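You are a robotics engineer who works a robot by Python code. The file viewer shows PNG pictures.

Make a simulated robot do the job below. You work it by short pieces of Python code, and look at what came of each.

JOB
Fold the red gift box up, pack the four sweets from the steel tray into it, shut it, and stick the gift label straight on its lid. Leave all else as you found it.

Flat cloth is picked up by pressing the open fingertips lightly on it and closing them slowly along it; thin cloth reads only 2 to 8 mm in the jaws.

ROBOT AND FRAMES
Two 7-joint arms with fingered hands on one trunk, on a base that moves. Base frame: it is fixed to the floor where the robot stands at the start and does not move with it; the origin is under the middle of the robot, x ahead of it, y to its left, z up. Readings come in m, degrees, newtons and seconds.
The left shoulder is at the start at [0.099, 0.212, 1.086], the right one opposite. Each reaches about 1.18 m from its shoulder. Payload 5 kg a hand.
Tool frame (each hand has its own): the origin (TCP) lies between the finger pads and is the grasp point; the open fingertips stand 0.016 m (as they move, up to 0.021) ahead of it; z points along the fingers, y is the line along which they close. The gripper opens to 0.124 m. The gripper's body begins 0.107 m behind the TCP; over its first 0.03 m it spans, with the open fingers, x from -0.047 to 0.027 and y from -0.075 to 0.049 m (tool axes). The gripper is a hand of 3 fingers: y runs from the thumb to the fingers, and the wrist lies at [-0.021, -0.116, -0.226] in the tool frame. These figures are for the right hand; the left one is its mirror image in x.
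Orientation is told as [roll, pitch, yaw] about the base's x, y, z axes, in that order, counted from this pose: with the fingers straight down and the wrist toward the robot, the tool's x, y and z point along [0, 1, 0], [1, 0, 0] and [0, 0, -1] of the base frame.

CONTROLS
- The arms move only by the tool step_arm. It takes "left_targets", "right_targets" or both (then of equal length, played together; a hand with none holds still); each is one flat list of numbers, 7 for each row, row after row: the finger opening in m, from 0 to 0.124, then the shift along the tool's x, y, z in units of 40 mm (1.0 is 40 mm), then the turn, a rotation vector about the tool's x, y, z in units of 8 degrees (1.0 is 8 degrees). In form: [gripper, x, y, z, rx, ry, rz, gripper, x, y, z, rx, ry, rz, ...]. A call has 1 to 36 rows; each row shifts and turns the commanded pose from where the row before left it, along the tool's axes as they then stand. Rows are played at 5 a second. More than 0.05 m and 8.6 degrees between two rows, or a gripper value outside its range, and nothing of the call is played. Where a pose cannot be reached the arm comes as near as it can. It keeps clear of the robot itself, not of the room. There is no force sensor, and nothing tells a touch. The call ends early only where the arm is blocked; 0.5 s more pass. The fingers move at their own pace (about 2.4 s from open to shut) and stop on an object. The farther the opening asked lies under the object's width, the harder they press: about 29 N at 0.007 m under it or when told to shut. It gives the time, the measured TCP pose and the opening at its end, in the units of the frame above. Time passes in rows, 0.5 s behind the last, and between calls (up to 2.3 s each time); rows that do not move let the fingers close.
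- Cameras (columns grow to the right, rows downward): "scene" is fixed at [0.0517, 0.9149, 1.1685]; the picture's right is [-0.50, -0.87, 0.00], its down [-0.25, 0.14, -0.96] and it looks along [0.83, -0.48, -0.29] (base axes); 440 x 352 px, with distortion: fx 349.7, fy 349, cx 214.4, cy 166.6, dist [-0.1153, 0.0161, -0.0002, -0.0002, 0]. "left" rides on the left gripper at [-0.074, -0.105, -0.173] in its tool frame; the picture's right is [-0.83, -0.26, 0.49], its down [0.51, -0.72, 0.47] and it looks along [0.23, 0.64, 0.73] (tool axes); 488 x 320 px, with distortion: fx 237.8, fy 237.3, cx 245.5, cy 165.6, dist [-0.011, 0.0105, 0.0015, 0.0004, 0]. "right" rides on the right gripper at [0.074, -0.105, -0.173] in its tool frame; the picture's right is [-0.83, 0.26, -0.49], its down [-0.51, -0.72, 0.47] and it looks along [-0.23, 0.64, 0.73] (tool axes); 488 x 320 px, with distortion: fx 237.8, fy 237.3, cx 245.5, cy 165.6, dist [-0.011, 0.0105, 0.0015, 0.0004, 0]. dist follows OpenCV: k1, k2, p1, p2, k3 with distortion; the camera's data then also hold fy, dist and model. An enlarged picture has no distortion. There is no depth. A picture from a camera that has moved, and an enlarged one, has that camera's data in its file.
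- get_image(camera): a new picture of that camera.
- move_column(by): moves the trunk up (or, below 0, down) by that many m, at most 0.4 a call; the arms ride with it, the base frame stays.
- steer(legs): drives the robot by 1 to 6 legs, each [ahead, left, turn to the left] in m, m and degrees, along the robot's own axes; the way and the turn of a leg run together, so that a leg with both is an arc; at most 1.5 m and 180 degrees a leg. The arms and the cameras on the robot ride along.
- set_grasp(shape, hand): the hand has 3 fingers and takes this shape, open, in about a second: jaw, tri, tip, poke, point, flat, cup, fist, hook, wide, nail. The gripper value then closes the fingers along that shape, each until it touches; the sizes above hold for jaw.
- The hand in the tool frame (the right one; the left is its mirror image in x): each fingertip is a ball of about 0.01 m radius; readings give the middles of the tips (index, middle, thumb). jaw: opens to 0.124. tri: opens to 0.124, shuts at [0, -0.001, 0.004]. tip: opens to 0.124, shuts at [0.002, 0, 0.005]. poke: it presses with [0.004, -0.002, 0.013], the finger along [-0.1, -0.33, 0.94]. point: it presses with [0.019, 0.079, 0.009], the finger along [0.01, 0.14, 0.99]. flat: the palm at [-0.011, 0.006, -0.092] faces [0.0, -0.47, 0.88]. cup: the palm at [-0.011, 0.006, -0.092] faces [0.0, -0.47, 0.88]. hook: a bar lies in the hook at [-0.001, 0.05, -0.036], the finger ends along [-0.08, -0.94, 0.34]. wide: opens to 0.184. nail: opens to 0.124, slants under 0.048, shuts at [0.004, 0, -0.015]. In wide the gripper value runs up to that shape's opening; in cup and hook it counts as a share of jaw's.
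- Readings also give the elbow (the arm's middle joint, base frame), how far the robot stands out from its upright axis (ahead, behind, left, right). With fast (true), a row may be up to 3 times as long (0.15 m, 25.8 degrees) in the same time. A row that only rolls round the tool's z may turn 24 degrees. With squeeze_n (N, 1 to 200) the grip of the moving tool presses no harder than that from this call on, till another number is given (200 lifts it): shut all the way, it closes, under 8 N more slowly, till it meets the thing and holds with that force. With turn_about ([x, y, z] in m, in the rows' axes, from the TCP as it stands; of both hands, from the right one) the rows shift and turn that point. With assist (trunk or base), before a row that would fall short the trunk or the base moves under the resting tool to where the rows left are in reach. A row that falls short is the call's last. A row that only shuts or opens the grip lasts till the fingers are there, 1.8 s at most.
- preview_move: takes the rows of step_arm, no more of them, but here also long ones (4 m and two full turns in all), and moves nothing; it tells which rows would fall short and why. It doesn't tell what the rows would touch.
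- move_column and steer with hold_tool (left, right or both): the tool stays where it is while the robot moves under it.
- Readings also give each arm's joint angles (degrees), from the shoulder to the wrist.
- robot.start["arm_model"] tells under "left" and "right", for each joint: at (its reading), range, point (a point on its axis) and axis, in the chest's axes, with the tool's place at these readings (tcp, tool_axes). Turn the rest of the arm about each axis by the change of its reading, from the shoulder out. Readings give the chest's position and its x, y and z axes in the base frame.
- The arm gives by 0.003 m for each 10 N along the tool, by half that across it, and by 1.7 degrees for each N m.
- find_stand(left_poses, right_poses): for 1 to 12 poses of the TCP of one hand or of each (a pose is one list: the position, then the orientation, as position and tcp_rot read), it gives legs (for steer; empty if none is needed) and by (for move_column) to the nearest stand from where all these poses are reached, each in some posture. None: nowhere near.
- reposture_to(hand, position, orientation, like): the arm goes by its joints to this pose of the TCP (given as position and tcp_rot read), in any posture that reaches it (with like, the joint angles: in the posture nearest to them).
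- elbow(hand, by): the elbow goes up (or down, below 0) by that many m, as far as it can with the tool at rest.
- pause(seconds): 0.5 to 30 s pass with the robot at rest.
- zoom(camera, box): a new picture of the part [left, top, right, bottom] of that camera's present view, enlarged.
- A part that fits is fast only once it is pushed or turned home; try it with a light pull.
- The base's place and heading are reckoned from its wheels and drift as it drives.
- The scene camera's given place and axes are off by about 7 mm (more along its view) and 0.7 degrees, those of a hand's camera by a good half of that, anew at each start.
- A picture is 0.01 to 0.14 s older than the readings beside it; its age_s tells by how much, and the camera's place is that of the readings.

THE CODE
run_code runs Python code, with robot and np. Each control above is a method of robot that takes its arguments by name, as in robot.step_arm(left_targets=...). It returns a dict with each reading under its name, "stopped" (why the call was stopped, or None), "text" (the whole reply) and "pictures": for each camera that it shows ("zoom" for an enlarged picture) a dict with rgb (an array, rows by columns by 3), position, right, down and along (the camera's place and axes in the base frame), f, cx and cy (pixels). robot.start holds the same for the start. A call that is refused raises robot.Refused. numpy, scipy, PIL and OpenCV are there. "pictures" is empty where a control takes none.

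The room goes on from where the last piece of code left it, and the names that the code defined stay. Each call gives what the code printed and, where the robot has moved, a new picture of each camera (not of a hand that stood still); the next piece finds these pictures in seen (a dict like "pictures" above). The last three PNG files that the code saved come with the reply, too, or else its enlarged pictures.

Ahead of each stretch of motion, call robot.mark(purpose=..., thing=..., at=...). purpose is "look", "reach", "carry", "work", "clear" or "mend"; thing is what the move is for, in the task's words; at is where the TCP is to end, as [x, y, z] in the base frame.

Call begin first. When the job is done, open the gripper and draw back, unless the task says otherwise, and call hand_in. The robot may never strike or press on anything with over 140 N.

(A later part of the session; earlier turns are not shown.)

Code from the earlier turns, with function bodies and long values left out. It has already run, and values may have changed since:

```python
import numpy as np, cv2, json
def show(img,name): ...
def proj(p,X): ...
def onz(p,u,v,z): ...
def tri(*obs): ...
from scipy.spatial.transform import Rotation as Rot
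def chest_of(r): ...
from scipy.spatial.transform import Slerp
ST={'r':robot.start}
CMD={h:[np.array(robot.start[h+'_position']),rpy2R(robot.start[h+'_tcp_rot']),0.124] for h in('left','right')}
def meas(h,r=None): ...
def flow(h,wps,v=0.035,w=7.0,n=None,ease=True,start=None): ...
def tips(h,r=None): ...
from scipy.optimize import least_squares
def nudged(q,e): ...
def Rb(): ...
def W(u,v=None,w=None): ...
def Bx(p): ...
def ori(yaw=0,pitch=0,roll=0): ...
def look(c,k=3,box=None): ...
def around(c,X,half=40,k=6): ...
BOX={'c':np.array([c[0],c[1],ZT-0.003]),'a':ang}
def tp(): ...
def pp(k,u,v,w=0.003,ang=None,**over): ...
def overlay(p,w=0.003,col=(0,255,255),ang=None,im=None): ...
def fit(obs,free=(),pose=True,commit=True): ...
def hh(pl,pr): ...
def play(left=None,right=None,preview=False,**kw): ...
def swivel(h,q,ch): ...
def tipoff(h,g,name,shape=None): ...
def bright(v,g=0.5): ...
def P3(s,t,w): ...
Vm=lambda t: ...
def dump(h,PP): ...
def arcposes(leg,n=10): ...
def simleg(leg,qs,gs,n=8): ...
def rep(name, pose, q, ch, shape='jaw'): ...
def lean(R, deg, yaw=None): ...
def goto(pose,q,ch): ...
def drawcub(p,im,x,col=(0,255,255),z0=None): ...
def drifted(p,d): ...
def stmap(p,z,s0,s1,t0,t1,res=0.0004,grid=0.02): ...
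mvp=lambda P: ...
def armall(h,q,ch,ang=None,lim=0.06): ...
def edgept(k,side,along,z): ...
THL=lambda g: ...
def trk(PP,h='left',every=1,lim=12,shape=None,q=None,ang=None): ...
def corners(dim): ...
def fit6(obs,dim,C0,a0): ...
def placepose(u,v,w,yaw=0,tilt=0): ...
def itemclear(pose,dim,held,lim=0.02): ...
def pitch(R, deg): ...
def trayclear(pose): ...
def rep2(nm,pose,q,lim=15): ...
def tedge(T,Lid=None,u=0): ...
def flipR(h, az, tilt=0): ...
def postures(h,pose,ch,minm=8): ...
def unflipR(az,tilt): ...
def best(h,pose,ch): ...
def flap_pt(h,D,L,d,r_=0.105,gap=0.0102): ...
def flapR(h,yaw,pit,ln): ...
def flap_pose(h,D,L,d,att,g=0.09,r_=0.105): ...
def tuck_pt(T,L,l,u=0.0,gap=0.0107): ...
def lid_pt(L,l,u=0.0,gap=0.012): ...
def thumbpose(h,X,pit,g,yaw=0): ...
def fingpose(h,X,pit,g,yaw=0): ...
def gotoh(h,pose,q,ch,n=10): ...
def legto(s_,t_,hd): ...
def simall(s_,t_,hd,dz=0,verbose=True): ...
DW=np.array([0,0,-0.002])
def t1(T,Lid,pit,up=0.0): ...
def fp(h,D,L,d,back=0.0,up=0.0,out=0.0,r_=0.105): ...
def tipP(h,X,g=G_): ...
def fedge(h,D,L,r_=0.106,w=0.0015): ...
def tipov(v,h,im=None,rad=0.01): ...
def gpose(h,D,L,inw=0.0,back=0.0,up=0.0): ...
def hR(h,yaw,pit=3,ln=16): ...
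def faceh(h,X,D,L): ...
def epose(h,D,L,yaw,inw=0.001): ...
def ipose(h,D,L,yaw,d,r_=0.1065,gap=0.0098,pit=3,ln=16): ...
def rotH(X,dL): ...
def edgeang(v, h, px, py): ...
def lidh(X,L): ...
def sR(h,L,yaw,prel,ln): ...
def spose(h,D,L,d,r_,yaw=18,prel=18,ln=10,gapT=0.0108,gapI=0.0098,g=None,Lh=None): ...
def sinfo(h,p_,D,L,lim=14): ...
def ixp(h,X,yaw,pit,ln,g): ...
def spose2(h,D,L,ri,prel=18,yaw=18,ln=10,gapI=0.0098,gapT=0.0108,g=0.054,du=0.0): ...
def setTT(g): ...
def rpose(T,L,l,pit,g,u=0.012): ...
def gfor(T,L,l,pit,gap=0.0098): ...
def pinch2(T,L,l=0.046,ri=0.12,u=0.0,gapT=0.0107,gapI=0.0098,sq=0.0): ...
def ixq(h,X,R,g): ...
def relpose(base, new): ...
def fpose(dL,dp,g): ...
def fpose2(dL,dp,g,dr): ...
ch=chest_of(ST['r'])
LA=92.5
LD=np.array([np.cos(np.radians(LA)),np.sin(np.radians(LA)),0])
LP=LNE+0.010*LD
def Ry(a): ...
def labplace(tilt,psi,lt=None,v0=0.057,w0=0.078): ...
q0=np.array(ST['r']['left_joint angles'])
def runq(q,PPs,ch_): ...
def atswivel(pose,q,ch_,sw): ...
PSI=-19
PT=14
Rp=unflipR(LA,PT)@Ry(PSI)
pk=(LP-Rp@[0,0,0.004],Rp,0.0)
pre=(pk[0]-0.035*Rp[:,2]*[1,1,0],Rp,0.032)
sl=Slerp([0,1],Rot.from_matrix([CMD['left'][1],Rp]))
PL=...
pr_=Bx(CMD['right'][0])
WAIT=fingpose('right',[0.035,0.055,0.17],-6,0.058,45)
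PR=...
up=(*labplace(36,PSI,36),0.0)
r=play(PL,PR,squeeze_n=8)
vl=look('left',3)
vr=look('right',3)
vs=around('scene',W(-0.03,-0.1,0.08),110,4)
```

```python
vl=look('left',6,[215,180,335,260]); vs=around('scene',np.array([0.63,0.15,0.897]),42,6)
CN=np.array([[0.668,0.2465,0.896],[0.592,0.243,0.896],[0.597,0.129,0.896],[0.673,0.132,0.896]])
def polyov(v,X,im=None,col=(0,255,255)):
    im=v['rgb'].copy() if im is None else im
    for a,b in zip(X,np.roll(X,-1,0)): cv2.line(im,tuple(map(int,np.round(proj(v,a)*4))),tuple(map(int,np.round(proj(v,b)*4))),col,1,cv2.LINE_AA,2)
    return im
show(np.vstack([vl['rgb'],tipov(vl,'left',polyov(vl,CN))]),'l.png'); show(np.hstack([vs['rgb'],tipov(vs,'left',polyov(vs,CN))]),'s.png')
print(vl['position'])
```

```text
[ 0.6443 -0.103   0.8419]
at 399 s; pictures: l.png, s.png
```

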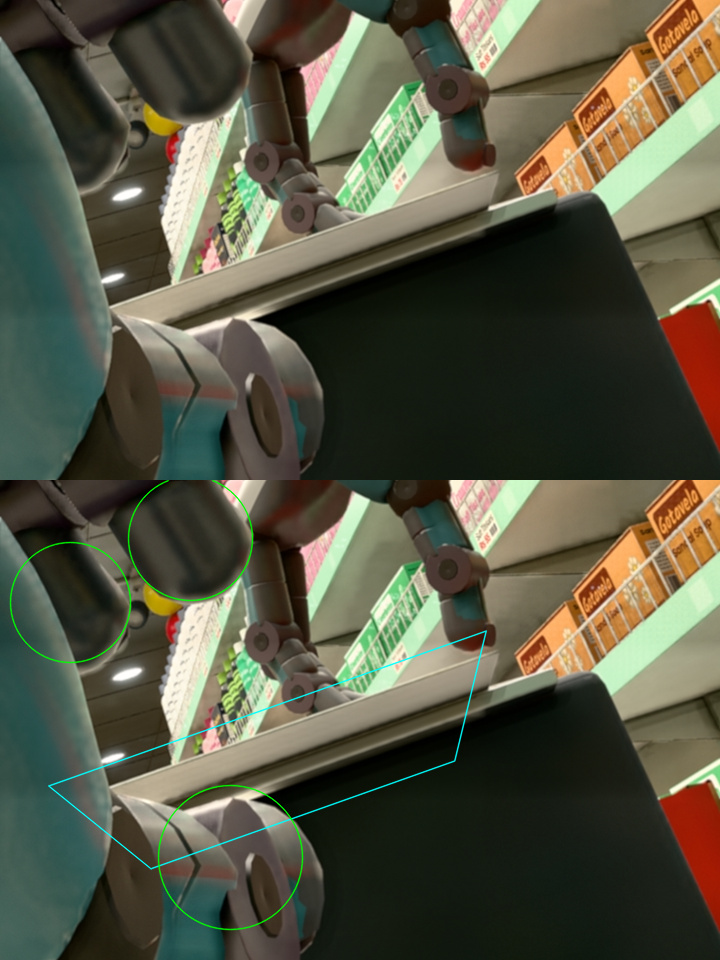

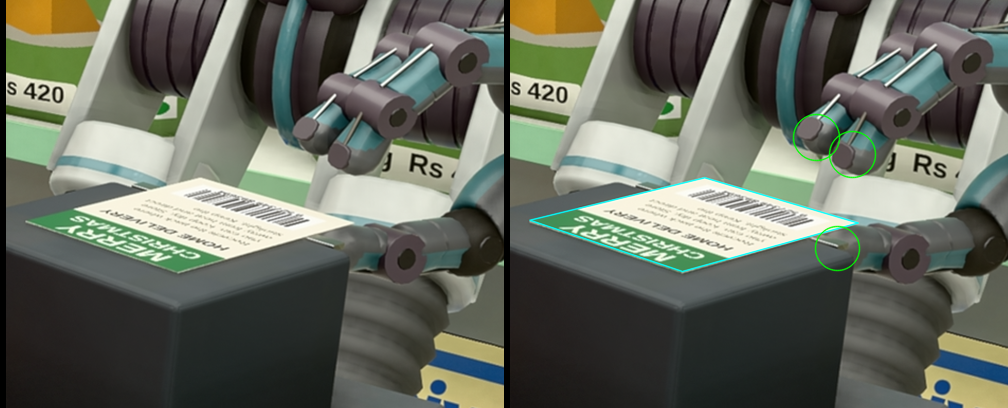

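```python
print('raw',tri((vl,497,174),(vs,203,178)))
print('finger-corrected',tri((vl,497,174),(vs,203-6,178-4)))
# label underside/plate edges in the left view, on trial heights
for z in (0.892,0.893,0.894,0.895):
    print(z,'nearR',np.round(onz(vl,497,174,z),4),'edge-left',np.round(onz(vl,112,310,z),4),'side@plate',np.round(onz(vl,489,206,z),4),'plateR',np.round(onz(vl,555,190,z),4))
print('dispenser bottom right corner',onz(look('left',3),1035,846,0.8191))
vs2=around('scene',tips('left')[0],20,6); show(cv2.resize(tipov(vs2,'left'),None,fx=3,fy=3,interpolation=cv2.INTER_CUBIC),'s.png')
```

```text
raw (array([0.6733, 0.1299, 0.8933]), [array([ -2.8, -11.9]), array([-0.7,  4.3])])
finger-corrected (array([0.6738, 0.1335, 0.8948]), [array([ -3.8, -16.1]), array([-0.9,  6. ])])
0.892 nearR [0.6733 0.1332 0.892 ] edge-left [0.6067 0.1301 0.892 ] side@plate [0.6725 0.156  0.892 ] plateR [0.6855 0.163  0.892 ]
0.893 nearR [0.6739 0.1379 0.893 ] edge-left [0.6059 0.1347 0.893 ] side@plate [0.6731 0.1612 0.893 ] plateR [0.6863 0.1683 0.893 ]
0.894 nearR [0.6745 0.1426 0.894 ] edge-left [0.6052 0.1394 0.894 ] side@plate [0.6737 0.1663 0.894 ] plateR [0.6872 0.1736 0.894 ]
0.895 nearR [0.6751 0.1474 0.895 ] edge-left [0.6044 0.144  0.895 ] side@plate [0.6742 0.1715 0.895 ] plateR [0.688  0.1789 0.895 ]
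dispenser bottom right corner [0.6881 0.1479 0.8191]
at 399 s; pictures: s.png
```

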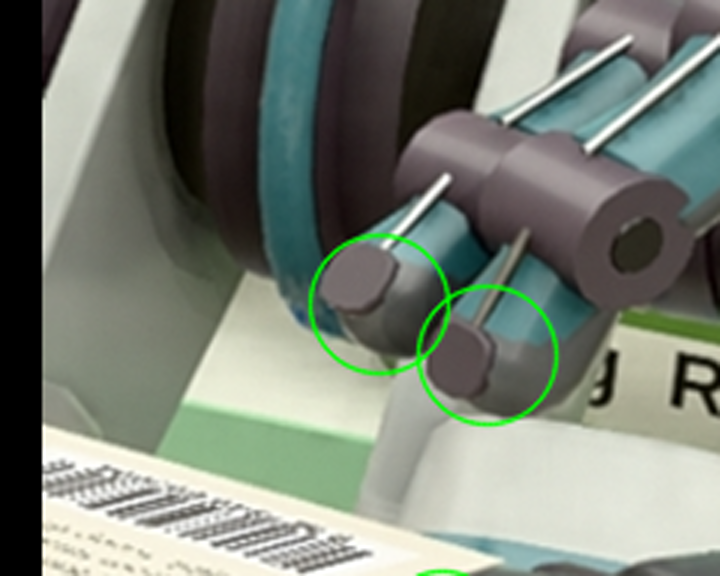

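```python
LNE=np.array([0.6353,0.1313,0.8925]); LP=LNE+0.0118*LD
pk=(LP-Rp@[0,0,0.004]+[0,0,-0.001],Rp,0.0)
PL=flow('left',[(pk[0]-0.017*Rp[:,2]*[1,1,0],Rp,0.026),(pk[0],Rp,0.018)],v=0.014)+[pk]
print([np.round(p_[0],4).tolist() for p_ in PL])
robot.mark(purpose='reach',thing='gift label',at=[float(x) for x in pk[0]])
r=play(PL,None,squeeze_n=8)
print(np.round(tips('left'),4),r['left_fingertips'],r['left_width'])
vl=look('left',6,[215,150,355,260]); vs=around('scene',np.array([0.63,0.17,0.897]),42,6)
show(vl['rgb'],'l.png'); show(cv2.resize(vs['rgb'],None,fx=2,fy=2,interpolation=cv2.INTER_CUBIC),'s.png')
```

```text
[[0.625, 0.11, 0.8949], [0.6282, 0.1216, 0.8925], [0.6318, 0.1334, 0.8924], [0.6336, 0.1394, 0.8924], [0.6336, 0.1394, 0.8924]]
t=401.2 stopped: None
  left [0.633  0.1398 0.8936] rot [-19.1, -76.2, 92.5] w 0.0 err mm [-0.6  0.4  1.2] deg 0.2 elbow [0.2936, -0.3426, 1.0912] q [18.9, 74.6, -56.5, 127.3, 64.6, 65.0, -27.0]
  right [0.6844 0.57   0.9978] rot [0.1, 5.8, 145.8] w 0.0582 err mm [ 1.  -2.2  0.2] deg 0.3 elbow [1.1695, 0.3619, 1.1579] q [103.3, 22.8, -71.6, 81.2, 68.3, -70.7, 15.0]
[[0.6424 0.1452 0.9021]
 [0.6195 0.152  0.9029]
 [0.6343 0.1402 0.8852]] [[-0.0082, 0.0094, 0.0058], [0.0156, 0.0121, 0.0054], [-0.0005, -0.0081, 0.0027]] 0.0
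at 401 s; pictures: scene, left, l.png, s.png
```

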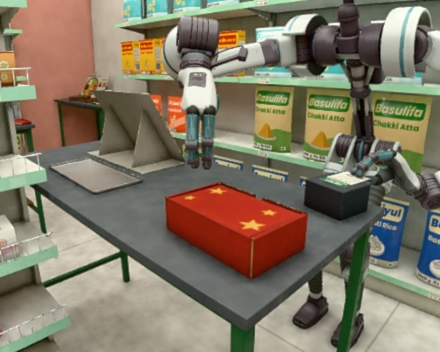

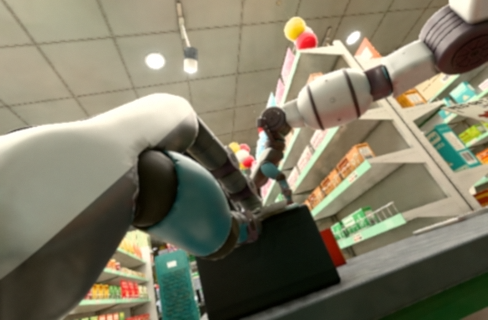

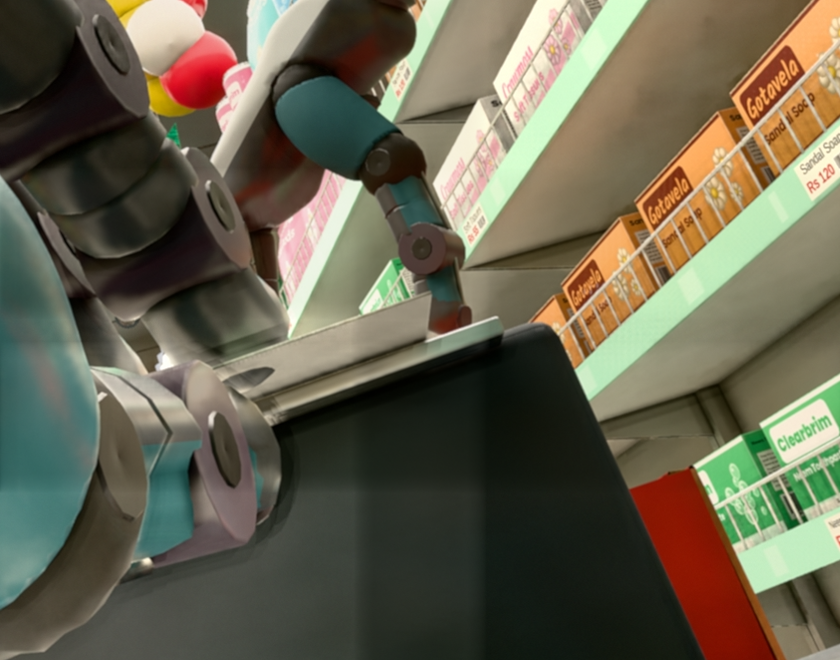

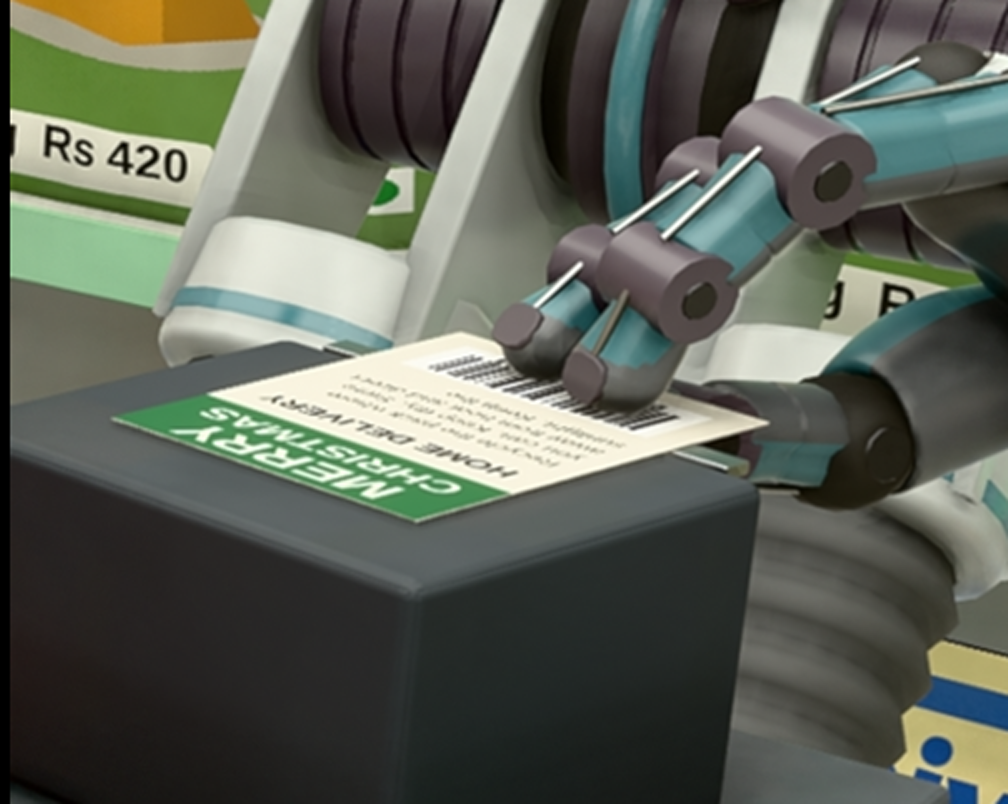

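```python
p0=CMD['left'][0].copy()
PL=[(p0-a*LD+[0,0,b],Rp,0.0) for a,b in [(0.002,0.002),(0.006,0.007),(0.010,0.015),(0.012,0.026),(0.012,0.038),(0.011,0.046)]]
robot.mark(purpose='carry',thing='gift label off its dispenser',at=[float(x) for x in PL[-1][0]])
r=play(PL,None)
print(np.round(tips('left'),4),r['left_fingertips'],r['left_width'])
vl=look('left',6,[215,130,375,270]); vs=around('scene',np.array([0.63,0.17,0.91]),50,6)
show(vl['rgb'],'l.png'); show(cv2.resize(vs['rgb'],None,fx=2,fy=2,interpolation=cv2.INTER_CUBIC),'s.png')
```

```text
t=402.8 stopped: None
  left [0.6344 0.1274 0.9394] rot [-18.9, -75.9, 92.3] w 0.0001 err mm [ 0.3 -1.   1. ] deg 0.1 elbow [0.2799, -0.3445, 1.1351] q [17.5, 79.9, -55.2, 133.5, 67.8, 65.8, -29.6]
  right [0.6845 0.57   0.9978] rot [0.1, 5.8, 145.8] w 0.0582 err mm [ 1.1 -2.2  0.2] deg 0.3 elbow [1.1697, 0.3593, 1.1565] q [103.3, 22.8, -71.6, 81.2, 68.3, -70.7, 15.1]
[[0.6438 0.131  0.9451]
 [0.6199 0.139  0.9478]
 [0.6346 0.1276 0.9305]] [[-0.0085, 0.0063, 0.0047], [0.0164, 0.0111, 0.0047], [0.0006, -0.0086, 0.0023]] 0.0001
at 403 s; pictures: scene, left, l.png, s.png
```

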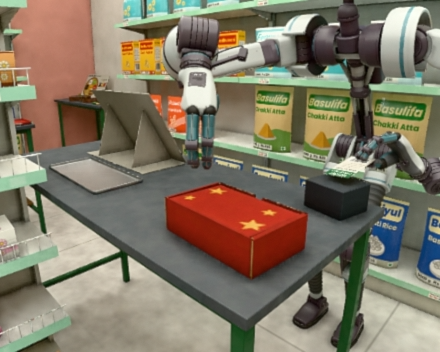

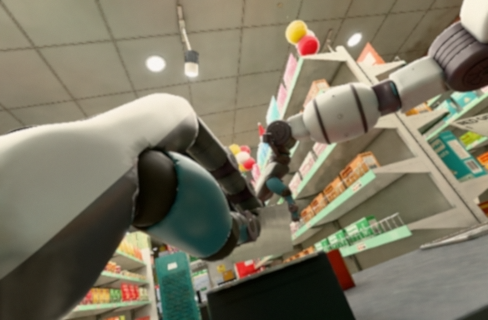

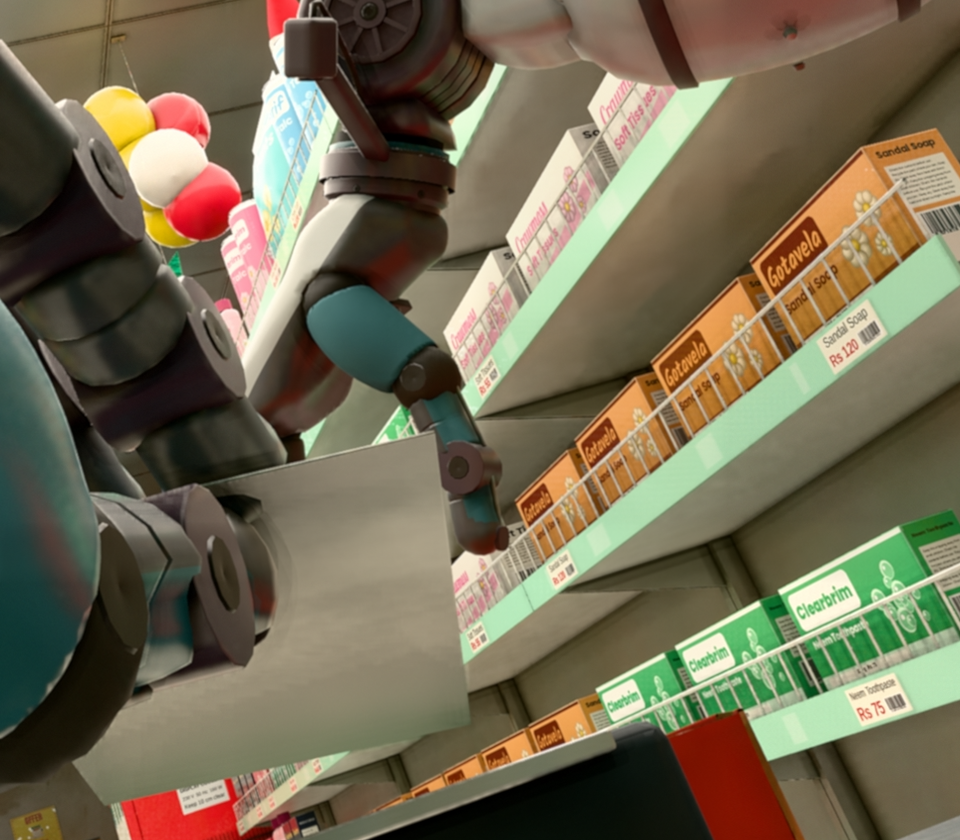

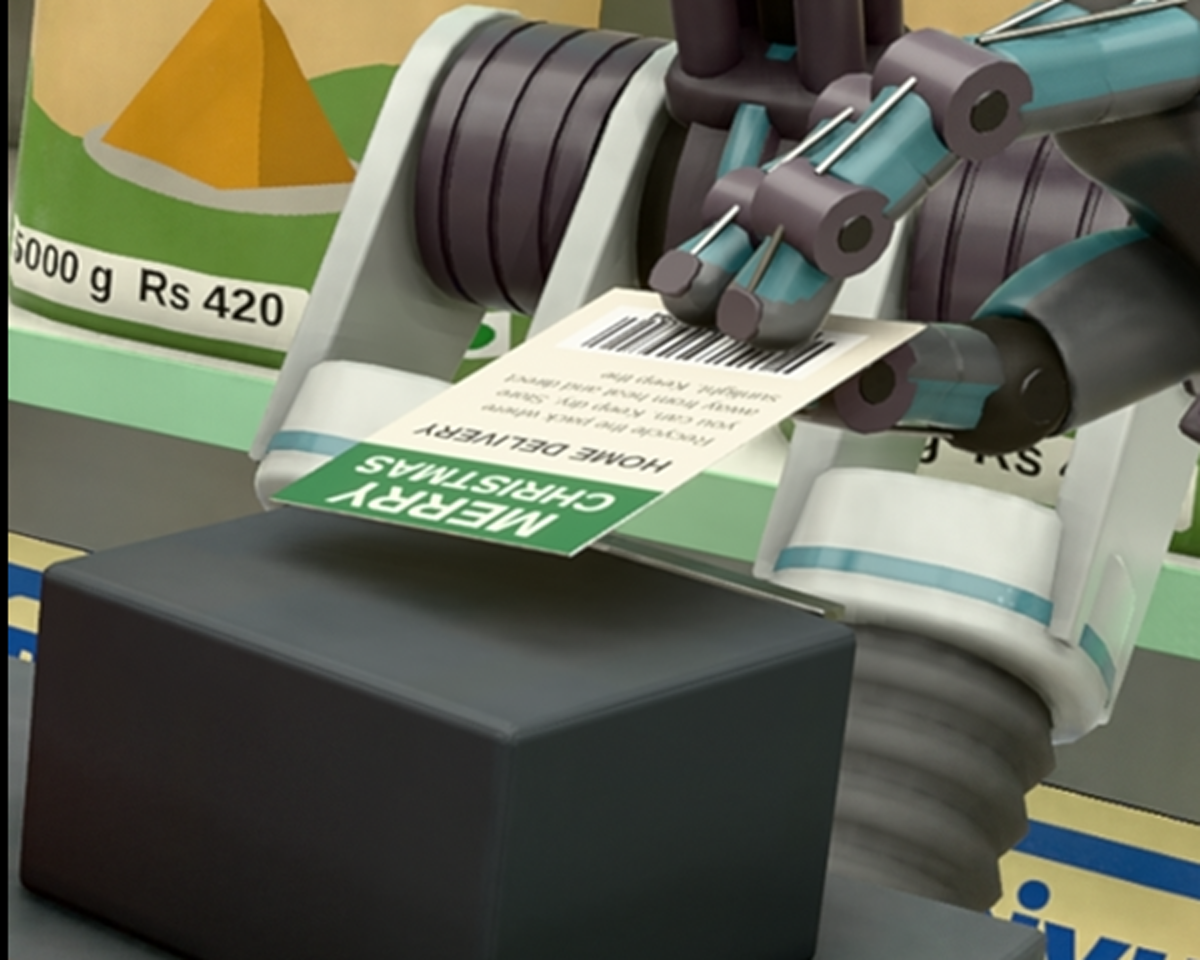

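```python
LCN={'farR':(0.038,0.057),'farL':(-0.038,0.057),'nearL':(-0.038,-0.057),'nearR':(0.038,-0.057)}
def labfit(obs,c0,R0):
    views=[]
    for o in obs:
        if not any(o[0] is v for v in views): views.append(o[0])
    def f(x):
        R=Rot.from_rotvec(x[3:6]).as_matrix()@R0; c=c0+x[:3]; out=[]; vs_=[nudged(v,x[6+6*i:12+6*i]) for i,v in enumerate(views)]
        for v,k,a,b in obs:
            q=vs_[[v is v_ for v_ in views].index(True)]; out+=list((proj(q,c+R@[*LCN[k],0])-[a,b])/1.0)
        for i,v in enumerate(views):
            e=x[6+6*i:12+6*i]; s=1.5 if v['cam']=='scene' else 1; out+=list(e[:3]/0.001/s)+list(e[3:]/0.002)
        return np.array(out)
    s=least_squares(f,np.zeros(6+6*len(views)),x_scale=0.001); R=Rot.from_rotvec(s.x[3:6]).as_matrix()@R0; c=c0+s.x[:3]
    print('res',np.round(np.linalg.norm(f(s.x)[:2*len(obs)].reshape(-1,2),axis=1),1),[np.round(s.x[6+6*i:9+6*i]*1000,1) for i in range(len(views))])
    return c,R
def labinfo(c,R):
    Q=Rb().T@R; print('centre(box)',np.round(Bx(c),4),'yaw(box) %.1f tilt %.1f roll %.1f'%(np.degrees(np.arctan2(Q[1,0],Q[0,0])),np.degrees(np.arcsin(-Q[2,1])),np.degrees(np.arcsin(Q[2,0]))),{k:np.round(Bx(c+R@[*v,0]),4).tolist() for k,v in LCN.items()})
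obs=[(vs,'farR',136,249.5),(vs,'farL',285.5,278),(vs,'nearR',308,144.5),(vs,'nearL',463,162),(vl,'nearR',435,432),(vl,'farR',471,723),(vl,'farL',107,805)]
LC_,LR_=labfit(obs,np.array([0.633,0.172,0.925]),Rot.from_euler('zx',[2.5,-15],degrees=True).as_matrix()); labinfo(LC_,LR_)
p,R=meas('left'); LH=(R.T@(LC_-p),R.T@LR_); print(np.round(LH[0],4),np.round(LH[1],3))
print('tips in label frame',np.round((tips('left')-LC_)@LR_,4))
```

```text
res [0.7 0.9 0.5 0.8 0.2 0.5 0.3] [array([ 0.2,  0.6, -0.7]), array([-0.1, -0.3,  0.3])]
centre(box) [-0.065  -0.3539  0.1056] yaw(box) -10.1 tilt 15.7 roll -6.7 {'farR': [-0.02, -0.3062, 0.0858], 'farL': [-0.0943, -0.293, 0.0946], 'nearL': [-0.11, -0.4016, 0.1255], 'nearR': [-0.0357, -0.4149, 0.1166]}
[ 0.0153 -0.0024  0.0483] [[-0.938  0.331 -0.103]
 [-0.119 -0.028  0.993]
 [ 0.325  0.943  0.065]]
tips in label frame [[ 0.0071 -0.0493  0.0082]
 [-0.0168 -0.0412  0.0104]
 [-0.0004 -0.0481 -0.0077]]
at 403 s; pictures: none, as the robot has not moved
```

```python
vr=look('right',4,[50,80,300,320]); vs=around('scene',W(0,0,0.05),85,6)
show(vr['rgb'],'r.png'); show(vs['rgb'],'s.png')
```

```text
at 403 s; pictures: r.png, s.png
```

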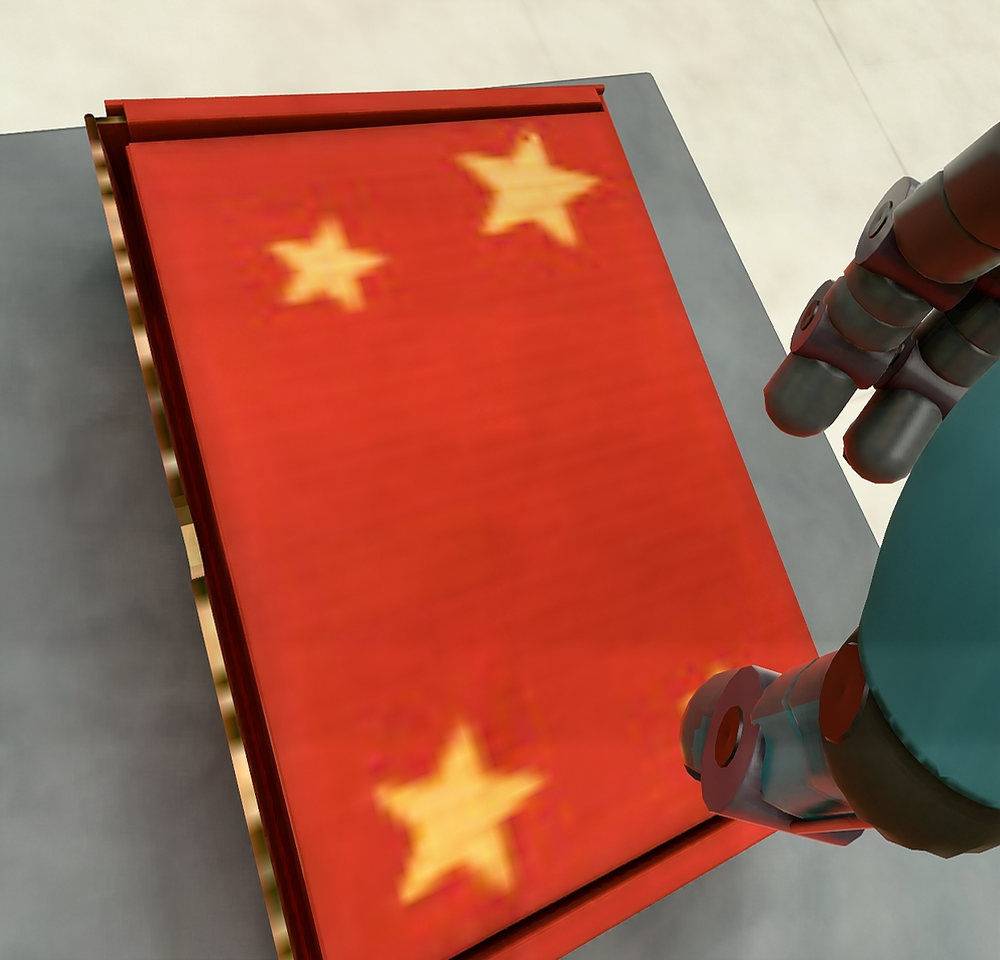

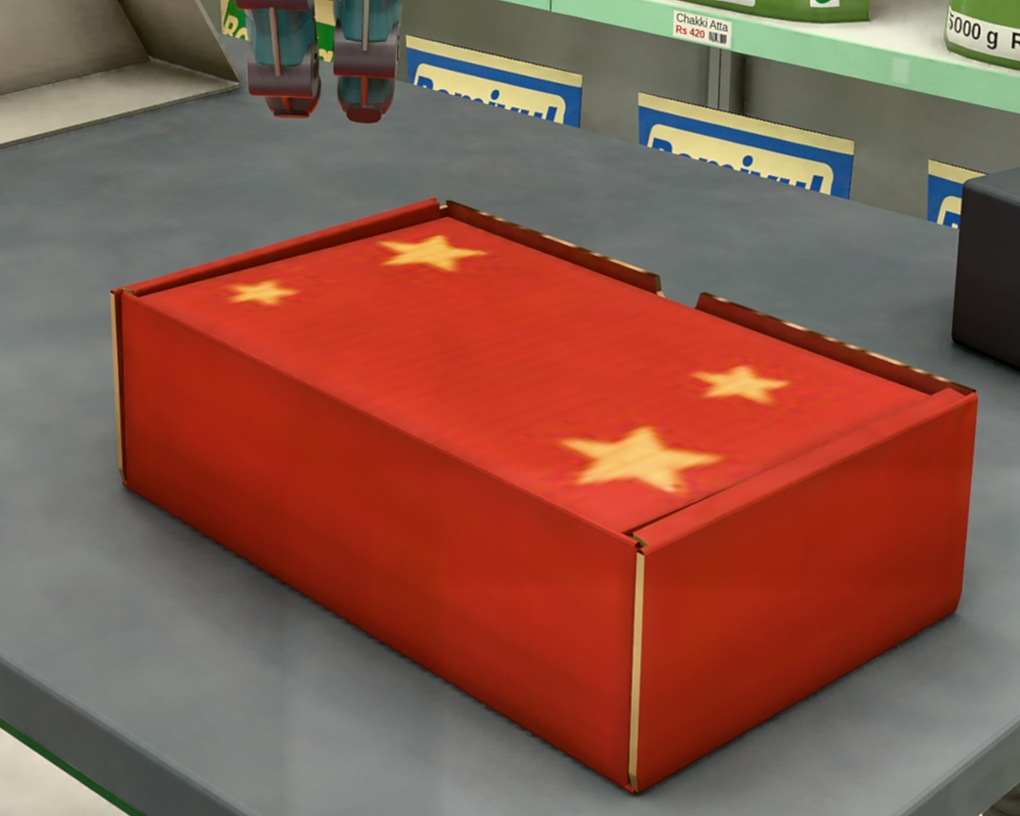

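```python
obs=[(vr,('Lid',-0.1175,0.301,0),128,144),(vr,('Lid',-0.1175,0.152,0),606,110),(vr,('F',-0.1253,-0.1514,0),84,117),(vr,('SL',-0.2035,-0.078,0),105,101),(vr,('SL',-0.2035,0.078,0),604,86),(vr,('F',0.0112,-0.1514,0),192,580),
(vs,('B',0.129,0.078,0),125,484),(vs,('B',-0.1305,0.078,0),638,793),(vs,('B',-0.1305,-0.078,0),959,610),(vs,('SL',-0.2035,-0.078,0),977,394),(vs,('K',-0.1253,0.152,0),635,546),(vs,('K',0.1253,0.152,0),123,294),(vs,('Lid',0.1175,0.301,0),447,217),(vs,('F',0.1253,-0.1514,0),449,201)]
fit(obs,free=('Lid','F','K')); EU=Rb()[:,0]; EV=Rb()[:,1]
print('lid rear',np.round(pp('Lid',0,0.152,0)+DW,4),'front',np.round(pp('Lid',0,0.301,0)+DW,4))
def lidw(v): return float(np.interp(v,[(pp('Lid',0,0.301,0)+DW)[1],(pp('Lid',0,0.152,0)+DW)[1]],[(pp('Lid',0,0.301,0)+DW)[2],(pp('Lid',0,0.152,0)+DW)[2]]))
VC=float((pp('Lid',0,0.152,0)[1]+pp('Lid',0,0.301,0)[1])/2); VF=VC+0.057
def labR(tilt): return Rb()@Rot.from_euler('x',-tilt,degrees=True).as_matrix()
def lhand(tilt,gap,ht=None):
    # left TCP pose with the label's far edge 'gap' over the lid; label tilt 'tilt', hand attitude as for label tilt 'ht'
    Rl=labR(tilt); c=W(0,VF,lidw(VF)+gap)-Rl@[0,0.057,0]; G=np.array([0,-0.048,0])
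    Rh=labR(tilt if ht is None else ht)@LH[1].T
    return (c+Rl@G-Rh@(LH[0]+LH[1]@G),Rh,0.0)
HOV=lhand(36,0.012); hv2=lhand(36,0.04)
sl=Slerp([0,1],Rot.from_matrix([CMD['left'][1],HOV[1]]))
PL=flow('left',[(np.array([0.62,0.165,0.975]),sl(0.1).as_matrix(),0.0),(np.array([0.60,0.33,1.0]),sl(0.6).as_matrix(),0.0),(hv2[0]-0.03*EV,HOV[1],0.0),HOV],v=0.035)
q=trk(PL,'left',1,lim=25,shape='jaw'); print(swivel('left',q,chest_of(ST['r'])))
for p_ in PL:
    c=p_[0]+p_[1]@LH[0]; R=p_[1]@LH[1]; print(np.round(Bx(c+R@[0,0.057,0]),3),end=' ')
trk([lhand(36,0),lhand(25,0,36),lhand(18,0,36)],'left',1,lim=25,shape='jaw',q=q)
def pinR(): return ori(81,0)
def pinpose(v,w,g=0.03,yaw=None,u=0.0):
    ti=tipoff('right',g,'idxtip','jaw'); tt=tipoff('right',g,'thtip','jaw'); d=ti-tt
    yaw=90-np.degrees(np.arctan2(d[0],d[1])) if yaw is None else yaw; R=ori(yaw,np.degrees(np.arctan2(d[2],d[1])))
    return (W(u,v,w)-R@((ti+tt)/2),R,g)
PINUP=pinpose(VF-0.010,0.125)
PR=flow('right',[PINUP],n=len(PL)); trk(PR,'right',4,lim=25)
print([hh(a,b)[0] for a,b in zip(PL,PR)],hh(lhand(25,0,36),pinpose(VF-0.01,0.089)))
play(PL,PR,preview=True)
```

```text
box [0.632  0.5344 0.8191] 11.29 moved(box frame) mm [ 1.5 -1.8  0. ] {'Lid': np.float64(91.1), 'F': np.float64(87.2), 'K': np.float64(91.6)}
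 res [2.3 1.3 2.3 3.5 4.3 3.  3.3 4.6 2.2 5.6 6.2 4.4 1.9 2.8] nudge mm [array([ 2. , -1.3,  0.4]), array([-0.5,  0.3,  1.2])]
lid rear [0.     0.0742 0.0795] front [ 0.     -0.0746  0.0724]
0 [ 0.061 -0.001  0.134] 0.0  [ 18  81 -54 135  71  65 -30] 9 arm {} {'holder': (36, 'th3')}
1 [0.059 0.024 0.155] 0.0  [ 21  82 -52 136  76  62 -30] 7 arm {} {'holder': (49, 'th2')}
2 [0.06  0.054 0.164] 0.0  [ 23  81 -50 137  82  58 -32] 7 arm {} {'holder': (58, 'th2')}
3 [0.064 0.088 0.171] 0.0  [ 26  79 -48 136  89  53 -34] 7 arm {} {'holder': (66, 'th1')}
4 [0.068 0.123 0.176] 0.0  [ 30  75 -46 135  97  48 -38] 8 arm {} {'holder': (69, 'collar')}
5 [0.075 0.159 0.179] 0.0  [ 34  72 -44 133 105  43 -43] 10 arm {} {'holder': (59, 'collar')}
6 [0.083 0.193 0.181] 0.0  [ 38  68 -44 131 113  40 -50] 12 arm {'holder': 50} {'holder': (50, 'wrist')}
7 [0.098 0.224 0.182] 0.0  [ 43  63 -45 129 122  38 -58] 14 arm {'holder': 40} {'holder': (40, 'wrist')}
8 [0.119 0.255 0.182] 0.0  [ 48  59 -47 127 131  38 -66] 16 arm {'holder': 43} {'holder': (43, 'wrist')}
9 [0.141 0.284 0.182] 0.0  [ 53  54 -50 125 138  40 -72] 19 arm {} {'holder': (50, 'wrist')}
10 [0.157 0.311 0.183] 0.0  [ 57  51 -52 122 143  41 -77] 20 arm {'holder': 49} {'holder': (58, 'wrist')}
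11 [0.162 0.337 0.17 ] 0.0  [ 59  49 -53 118 144  40 -77] 20 arm {'holder': 36} {'holder': (48, 'wrist')}
12 [0.162 0.35  0.155] 0.0  [ 58  47 -52 115 141  38 -75] 22 arm {'holder': 23} {'holder': (32, 'wrist')}
65.23190093964475
[-0.064 -0.285  0.103] [-0.069 -0.26   0.122] [-0.071 -0.231  0.127] [-0.072 -0.198  0.13 ] [-0.071 -0.164  0.132] [-0.068 -0.13   0.132] [-0.064 -0.097  0.13 ] [-0.052 -0.066  0.127] [-0.034 -0.036  0.125] [-0.015 -0.008  0.122] [-0.002  0.019  0.12 ] [0.001 0.045 0.106] [0.    0.057 0.091] 0 [0.162 0.35  0.143] 0.0  [ 57  47 -52 114 139  37 -74] 24 arm {'holder': 13} {'holder': (20, 'wrist')}
1 [0.161 0.339 0.125] 0.0  [ 55  47 -52 114 136  37 -72] 27 arm {'holder': -1} {'holder': (3, 'wrist')}
2 [0.161 0.335 0.113] 0.0  [ 53  46 -51 114 134  37 -71] 29 arm {'holder': -10} {'holder': (-9, 'wrist'), 'F': (14, 'th2'), 'Lid': (17, 'thtip'), 'T': (19, 'th2')}
0 [0.223 0.404 0.176] 0.057  [103  22 -72  81  69 -70  13] 44 arm {} {}
4 [0.204 0.413 0.16 ] 0.048  [101  20 -70  76  75 -66  -3] 43 arm {} {}
8 [0.186 0.422 0.143] 0.038  [100  18 -68  69  82 -65 -20] 40 arm {} {}
12 [0.169 0.43  0.129] 0.03  [ 99  14 -66  62  88 -66 -37] 37 arm {} {}
[357, 328, 301, 274, 246, 221, 199, 174, 144, 110, 79, 58, 51] (59, 'mid2', 'palm')
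13 rows; every row is in reach
left fingertips at the last pose, as now bent (base frame): [[0.644, 0.512, 0.98], [0.62, 0.514, 0.977], [0.639, 0.503, 0.966]]
right fingertips at the last pose, as now bent (base frame): [[0.584, 0.574, 0.944], [0.583, 0.598, 0.944], [0.662, 0.585, 0.944]]
at 403 s; pictures: scene
```

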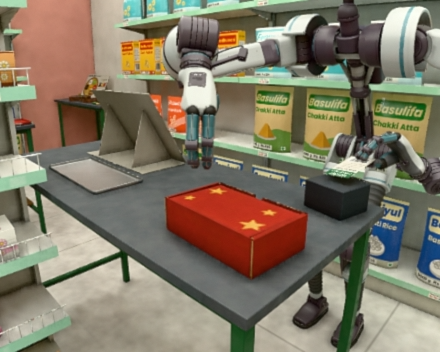

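```python
HOV=lhand(42,0.012); hv2=lhand(42,0.035)
sl=Slerp([0,1],Rot.from_matrix([CMD['left'][1],HOV[1]]))
PL=flow('left',[(np.array([0.62,0.168,0.978]),sl(0.1).as_matrix(),0.0),(np.array([0.60,0.33,1.005]),sl(0.65).as_matrix(),0.0),(hv2[0]-0.03*EV,HOV[1],0.0),HOV],v=0.035)
q=trk(PL,'left',2,lim=25,shape='jaw'); print(swivel('left',q,chest_of(ST['r'])))
trk([lhand(42,0),lhand(30,0,42),lhand(24,0,42)],'left',1,lim=25,shape='jaw',q=q)
print([np.round(Bx(p_[0]+p_[1]@LH[0]+p_[1]@LH[1]@[0,0.057,0]),3).tolist() for p_ in PL[-5:]])
PINUP=pinpose(VF-0.008,0.138); PR=flow('right',[PINUP],n=len(PL))
print([hh(a,b)[0] for a,b in zip(PL,PR)][-4:])
robot.mark(purpose='carry',thing='gift label to the lid',at=[float(x) for x in PL[-1][0]])
r=play(PL,PR)
print(r['left_fingertips'],r['right_fingertips'],swivel('left',np.array(r['left_joint angles']),chest_of(r)),armall('left',np.array(r['left_joint angles']),chest_of(r),lim=0.1))
vl=look('left',6,[215,130,395,300]); vr=look('right',4,[80,80,330,320]); vs=around('scene',W(0,0,0.1),55,6)
show(vl['rgb'],'l.png'); show(vr['rgb'],'r.png'); show(vs['rgb'],'s.png')
```

```text
0 [ 0.061 -0.001  0.134] 0.0  [ 18  81 -54 135  71  65 -30] 9 arm {} {'holder': (37, 'th3')}
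2 [0.061 0.054 0.167] 0.0  [ 23  82 -50 138  84  57 -33] 6 arm {} {'holder': (62, 'th2')}
4 [0.069 0.124 0.181] 0.0  [ 31  77 -45 137 103  46 -41] 7 arm {} {}
6 [0.083 0.194 0.186] 0.0  [ 40  69 -44 134 126  39 -58] 10 arm {} {'holder': (71, 'wrist')}
8 [0.118 0.256 0.186] 0.0  [ 52  60 -49 129 144  40 -73] 15 arm {} {'holder': (69, 'wrist')}
10 [0.156 0.315 0.186] 0.0  [ 62  52 -54 123 156  43 -83] 8 arm {} {}
12 [0.162 0.357 0.163] 0.0  [ 63  48 -54 116 156  41 -83] 8 arm {} {'holder': (66, 'wrist')}
67.0621729960699
0 [0.162 0.357 0.151] 0.0  [ 62  48 -54 115 154  40 -82] 10 arm {'holder': 43} {'holder': (54, 'wrist')}
1 [0.162 0.344 0.134] 0.0  [ 60  48 -54 116 151  40 -81] 13 arm {'holder': 28} {'holder': (36, 'wrist')}
2 [0.161 0.339 0.124] 0.0  [ 58  48 -54 116 149  39 -80] 14 arm {'holder': 20} {'holder': (27, 'wrist')}
[[-0.035, -0.04, 0.121], [-0.017, -0.012, 0.118], [-0.003, 0.016, 0.115], [0.001, 0.043, 0.104], [0.0, 0.057, 0.091]]
[109, 79, 52, 44]
t=406.5 stopped: None
  left [0.6351 0.5116 0.9831] rot [-27.1, -49.4, 111.9] w 0.0 err mm [ 0.2 -0.1  0.7] deg 0.3 elbow [0.3453, -0.0938, 0.9954] q [64.4, 48.7, -55.6, 115.8, 155.0, 40.8, -81.9]
  right [0.6225 0.5846 0.9595] rot [0.1, -2.2, -178.3] w 0.0309 err mm [ 0.3 -1.8 -1.4] deg 0.5 elbow [1.0997, 0.3502, 1.1223] q [99.3, 13.9, -65.3, 62.2, 87.9, -67.1, -36.5]
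[[-0.0088, 0.0063, 0.0044], [0.016, 0.0101, 0.0049], [0.0006, -0.0086, 0.0023]] [[0.0085, 0.024, 0.0047], [-0.0148, 0.0239, 0.0037], [0.0005, -0.0259, 0.0034]] 67.85246851182004 {'holder': 53}
at 407 s; pictures: scene, right, left, l.png, r.png, s.png
```

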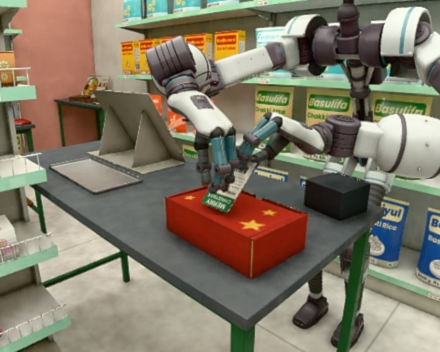

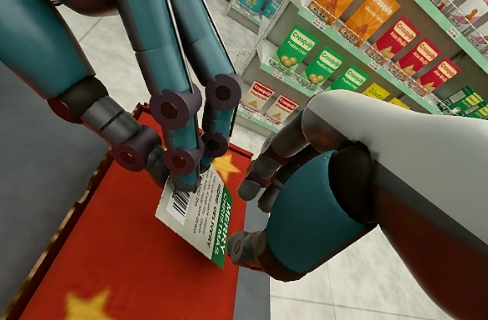

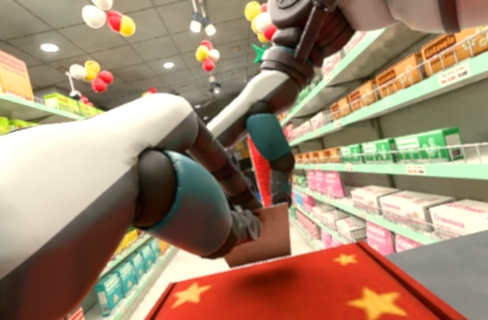

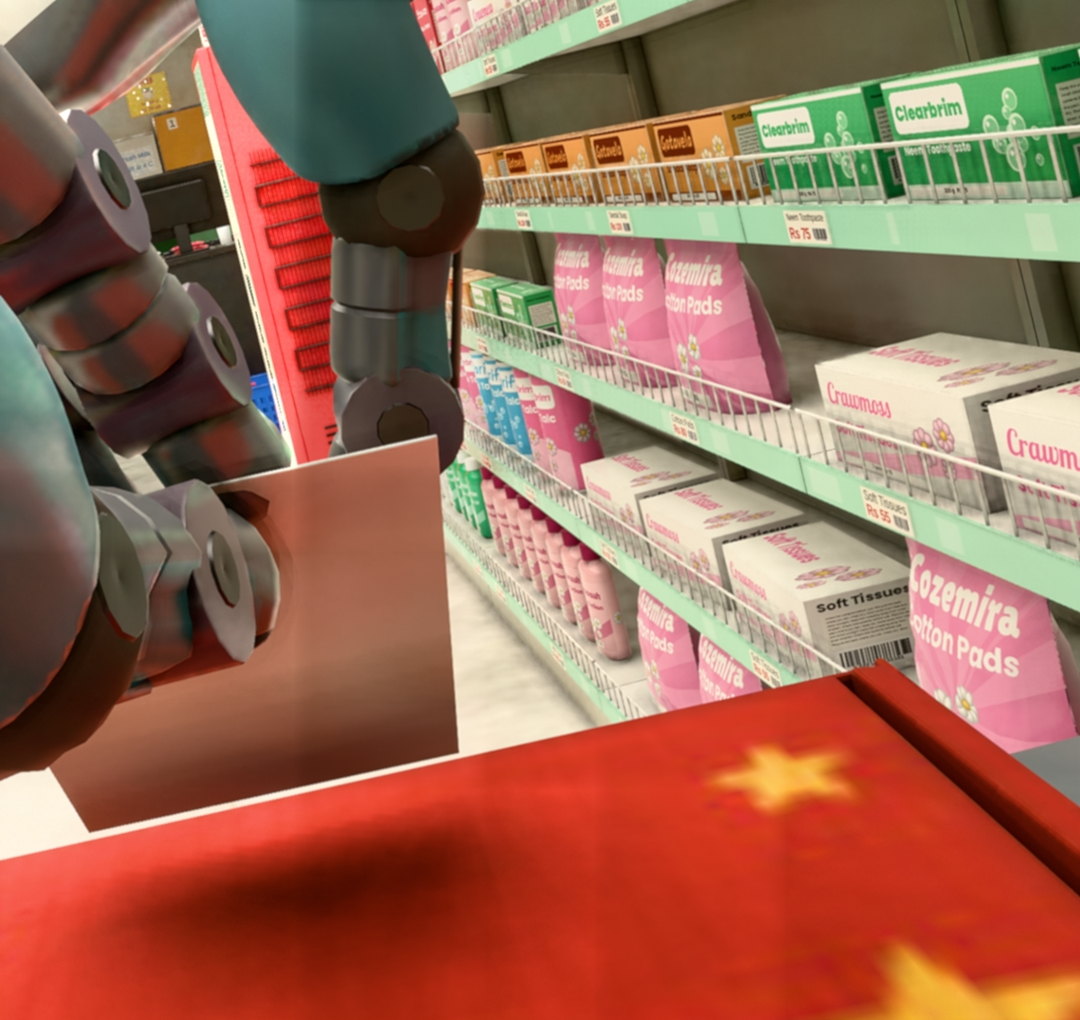

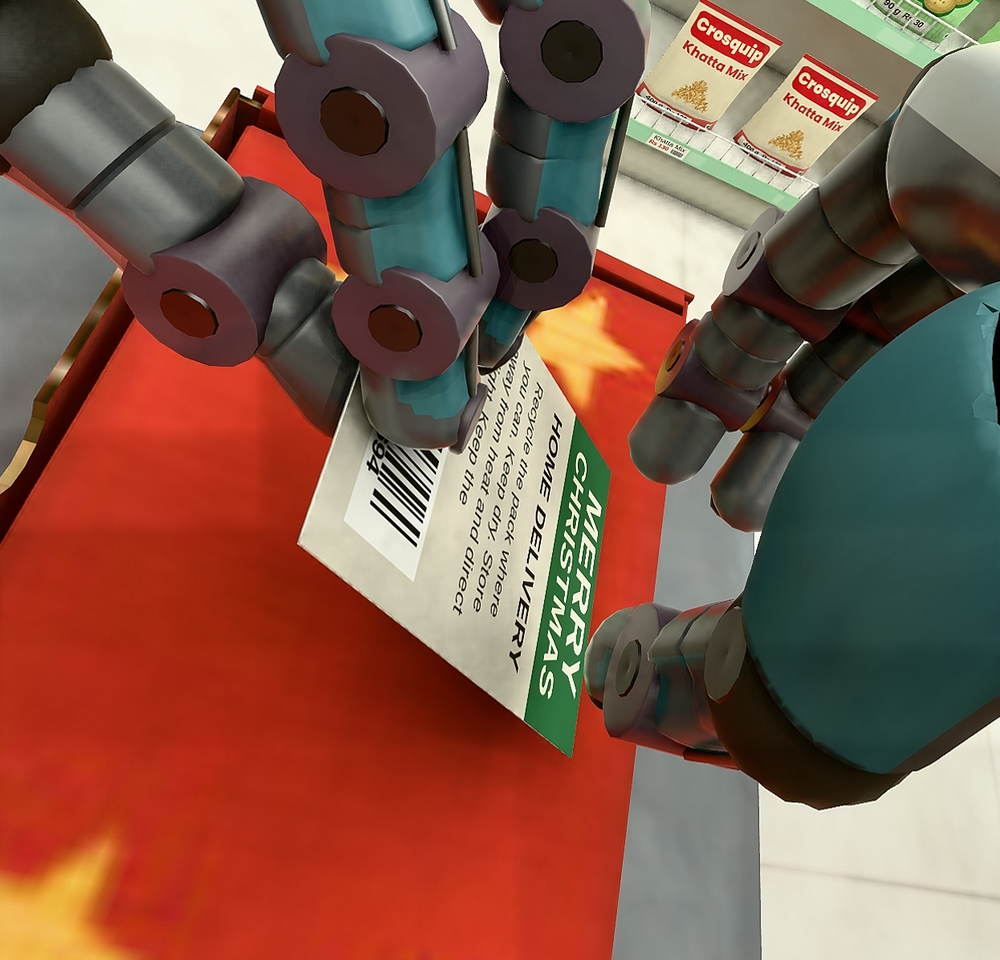

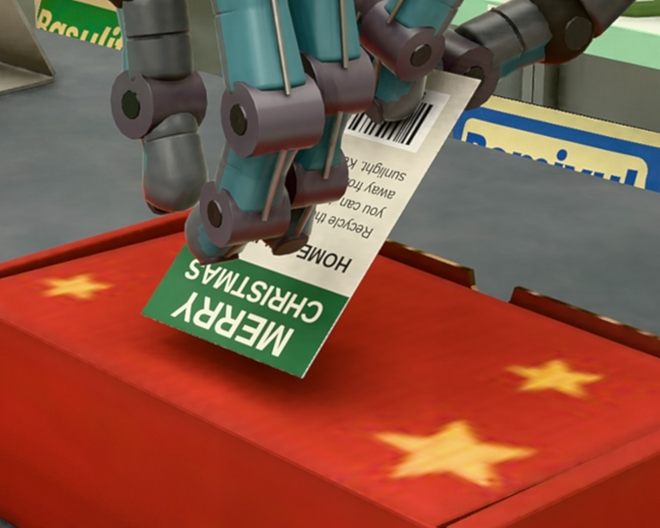

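```python
def jointfit(lobs,bobs,lines,c0,R0):
    views=[]
    for o in lobs+bobs+lines:
        if not any(o[0] is v for v in views): views.append(o[0])
    Bc=BOX['c'].copy(); Ba=BOX['a']
    def f(x):
        R=Rot.from_rotvec(x[3:6]).as_matrix()@R0; c=c0+x[:3]; BOX['c']=Bc+[x[6],x[7],0]; BOX['a']=Ba+np.degrees(x[8]); out=[]
        vs_=[nudged(v,x[9+6*i:15+6*i]) for i,v in enumerate(views)]; V=lambda v: vs_[[v is v_ for v_ in views].index(True)]
        for v,k,a,b in lobs: out+=list((proj(V(v),c+R@[*LCN[k],0])-[a,b])/1.0)
        for v,ft,a,b in bobs: out+=list((proj(V(v),W(pp(*ft)+DW*0.5))-[a,b])/2.5)
        for v,a,b in lines:
            A_=proj(V(v),W(pp('Lid',-0.1,0.1512,0.0003)+DW*0.5)); B_=proj(V(v),W(pp('Lid',0.1,0.1512,0.0003)+DW*0.5)); d=(B_-A_)/np.linalg.norm(B_-A_); e=np.array([a,b])-A_; out.append((d[0]*e[1]-d[1]*e[0])/1.2)
        out+=list(x[6:9]/[0.002,0.002,0.006])
        for i,v in enumerate(views):
            e=x[9+6*i:15+6*i]; s=1.5 if v['cam']=='scene' else 1; out+=list(e[:3]/0.0012/s)+list(e[3:]/0.003)
        return np.array(out)
    s=least_squares(f,np.zeros(9+6*len(views)),x_scale=0.001); e=f(s.x); n=2*(len(lobs)+len(bobs))
    print('res',np.round(np.linalg.norm(e[:n].reshape(-1,2),axis=1),1),np.round(e[n:n+len(lines)],1),'box moved',np.round(s.x[6:8]*1000,1),round(BOX['a'],2),[np.round(s.x[9+6*i:12+6*i]*1000,1) for i in range(len(views))])
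    return c0+s.x[:3],Rot.from_rotvec(s.x[3:6]).as_matrix()@R0
p,R=meas('left')
lobs=[(vl,'nearR',437,435),(vl,'farR',457,752),(vl,'farL',89,832),(vr,'nearR',298,544),(vr,'farR',572,757),(vr,'farL',610,470),(vs,'farR',140,314),(vs,'farL',303,377),(vs,'nearL',479,79)]
bobs=[(vl,('Lid',0.1175,0.152,0),841,675),(vl,('SR',0.2035,0.078,0),886,661),(vr,('SL',-0.2035,0.078,0),693,294),(vr,('SL',-0.2035,-0.078,0),257,87),(vr,('F',-0.1253,-0.1514,0),233,89),(vr,('Lid',-0.1175,0.301,0),247,125),(vs,('F',0.0112,-0.1514,0.0015),472,271),(vs,('F',-0.0112,-0.1514,0.0015),517,288)]
lines=[(vl,0,859),(vl,600,726),(vr,612,958),(vr,665,490),(vs,0,318),(vs,378,527)]
LC_,LR_=jointfit(lobs,bobs,lines,p+R@LH[0],R@LH[1]); labinfo(LC_,LR_); EU=Rb()[:,0]; EV=Rb()[:,1]
print('tips in label frame',np.round((tips('left')-LC_)@LR_,4)); print('VF',VF,lidw(VF),np.round(Bx(tips('right')),4))
show(tipov(vr,'right',polyov(vr,np.array([LC_+LR_@[*v,0] for v in LCN.values()]))),'r.png')
```

```text
res [0.7 0.7 1.  0.8 1.6 3.  1.4 3.5 1.2 3.5 5.7 1.1 1.5 1.3 2.4 4.  4.1] [-1.1  0.3  0.4  2.   0.9 -8.8] box moved [-2.3  5. ] 10.84 [array([0. , 0.5, 4.3]), array([-1. ,  0.3, -1.9]), array([ 4.1, -5.9,  6.3])]
centre(box) [0.     0.01   0.1319] yaw(box) 2.3 tilt 44.2 roll -1.4 {'farR': [0.0353, 0.0523, 0.0912], 'farL': [-0.0406, 0.0492, 0.0931], 'nearL': [-0.0353, -0.0323, 0.1726], 'nearR': [0.0406, -0.0292, 0.1707]}
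tips in label frame [[ 0.0067 -0.0494  0.0037]
 [-0.0165 -0.04    0.0054]
 [-0.001  -0.0468 -0.0121]]
VF 0.05679010428671855 0.07863816572386167 [[-0.0238  0.0412  0.1366]
 [-0.02    0.0642  0.1376]
 [ 0.0268  0.0412  0.136 ]]
at 407 s; pictures: r.png
```

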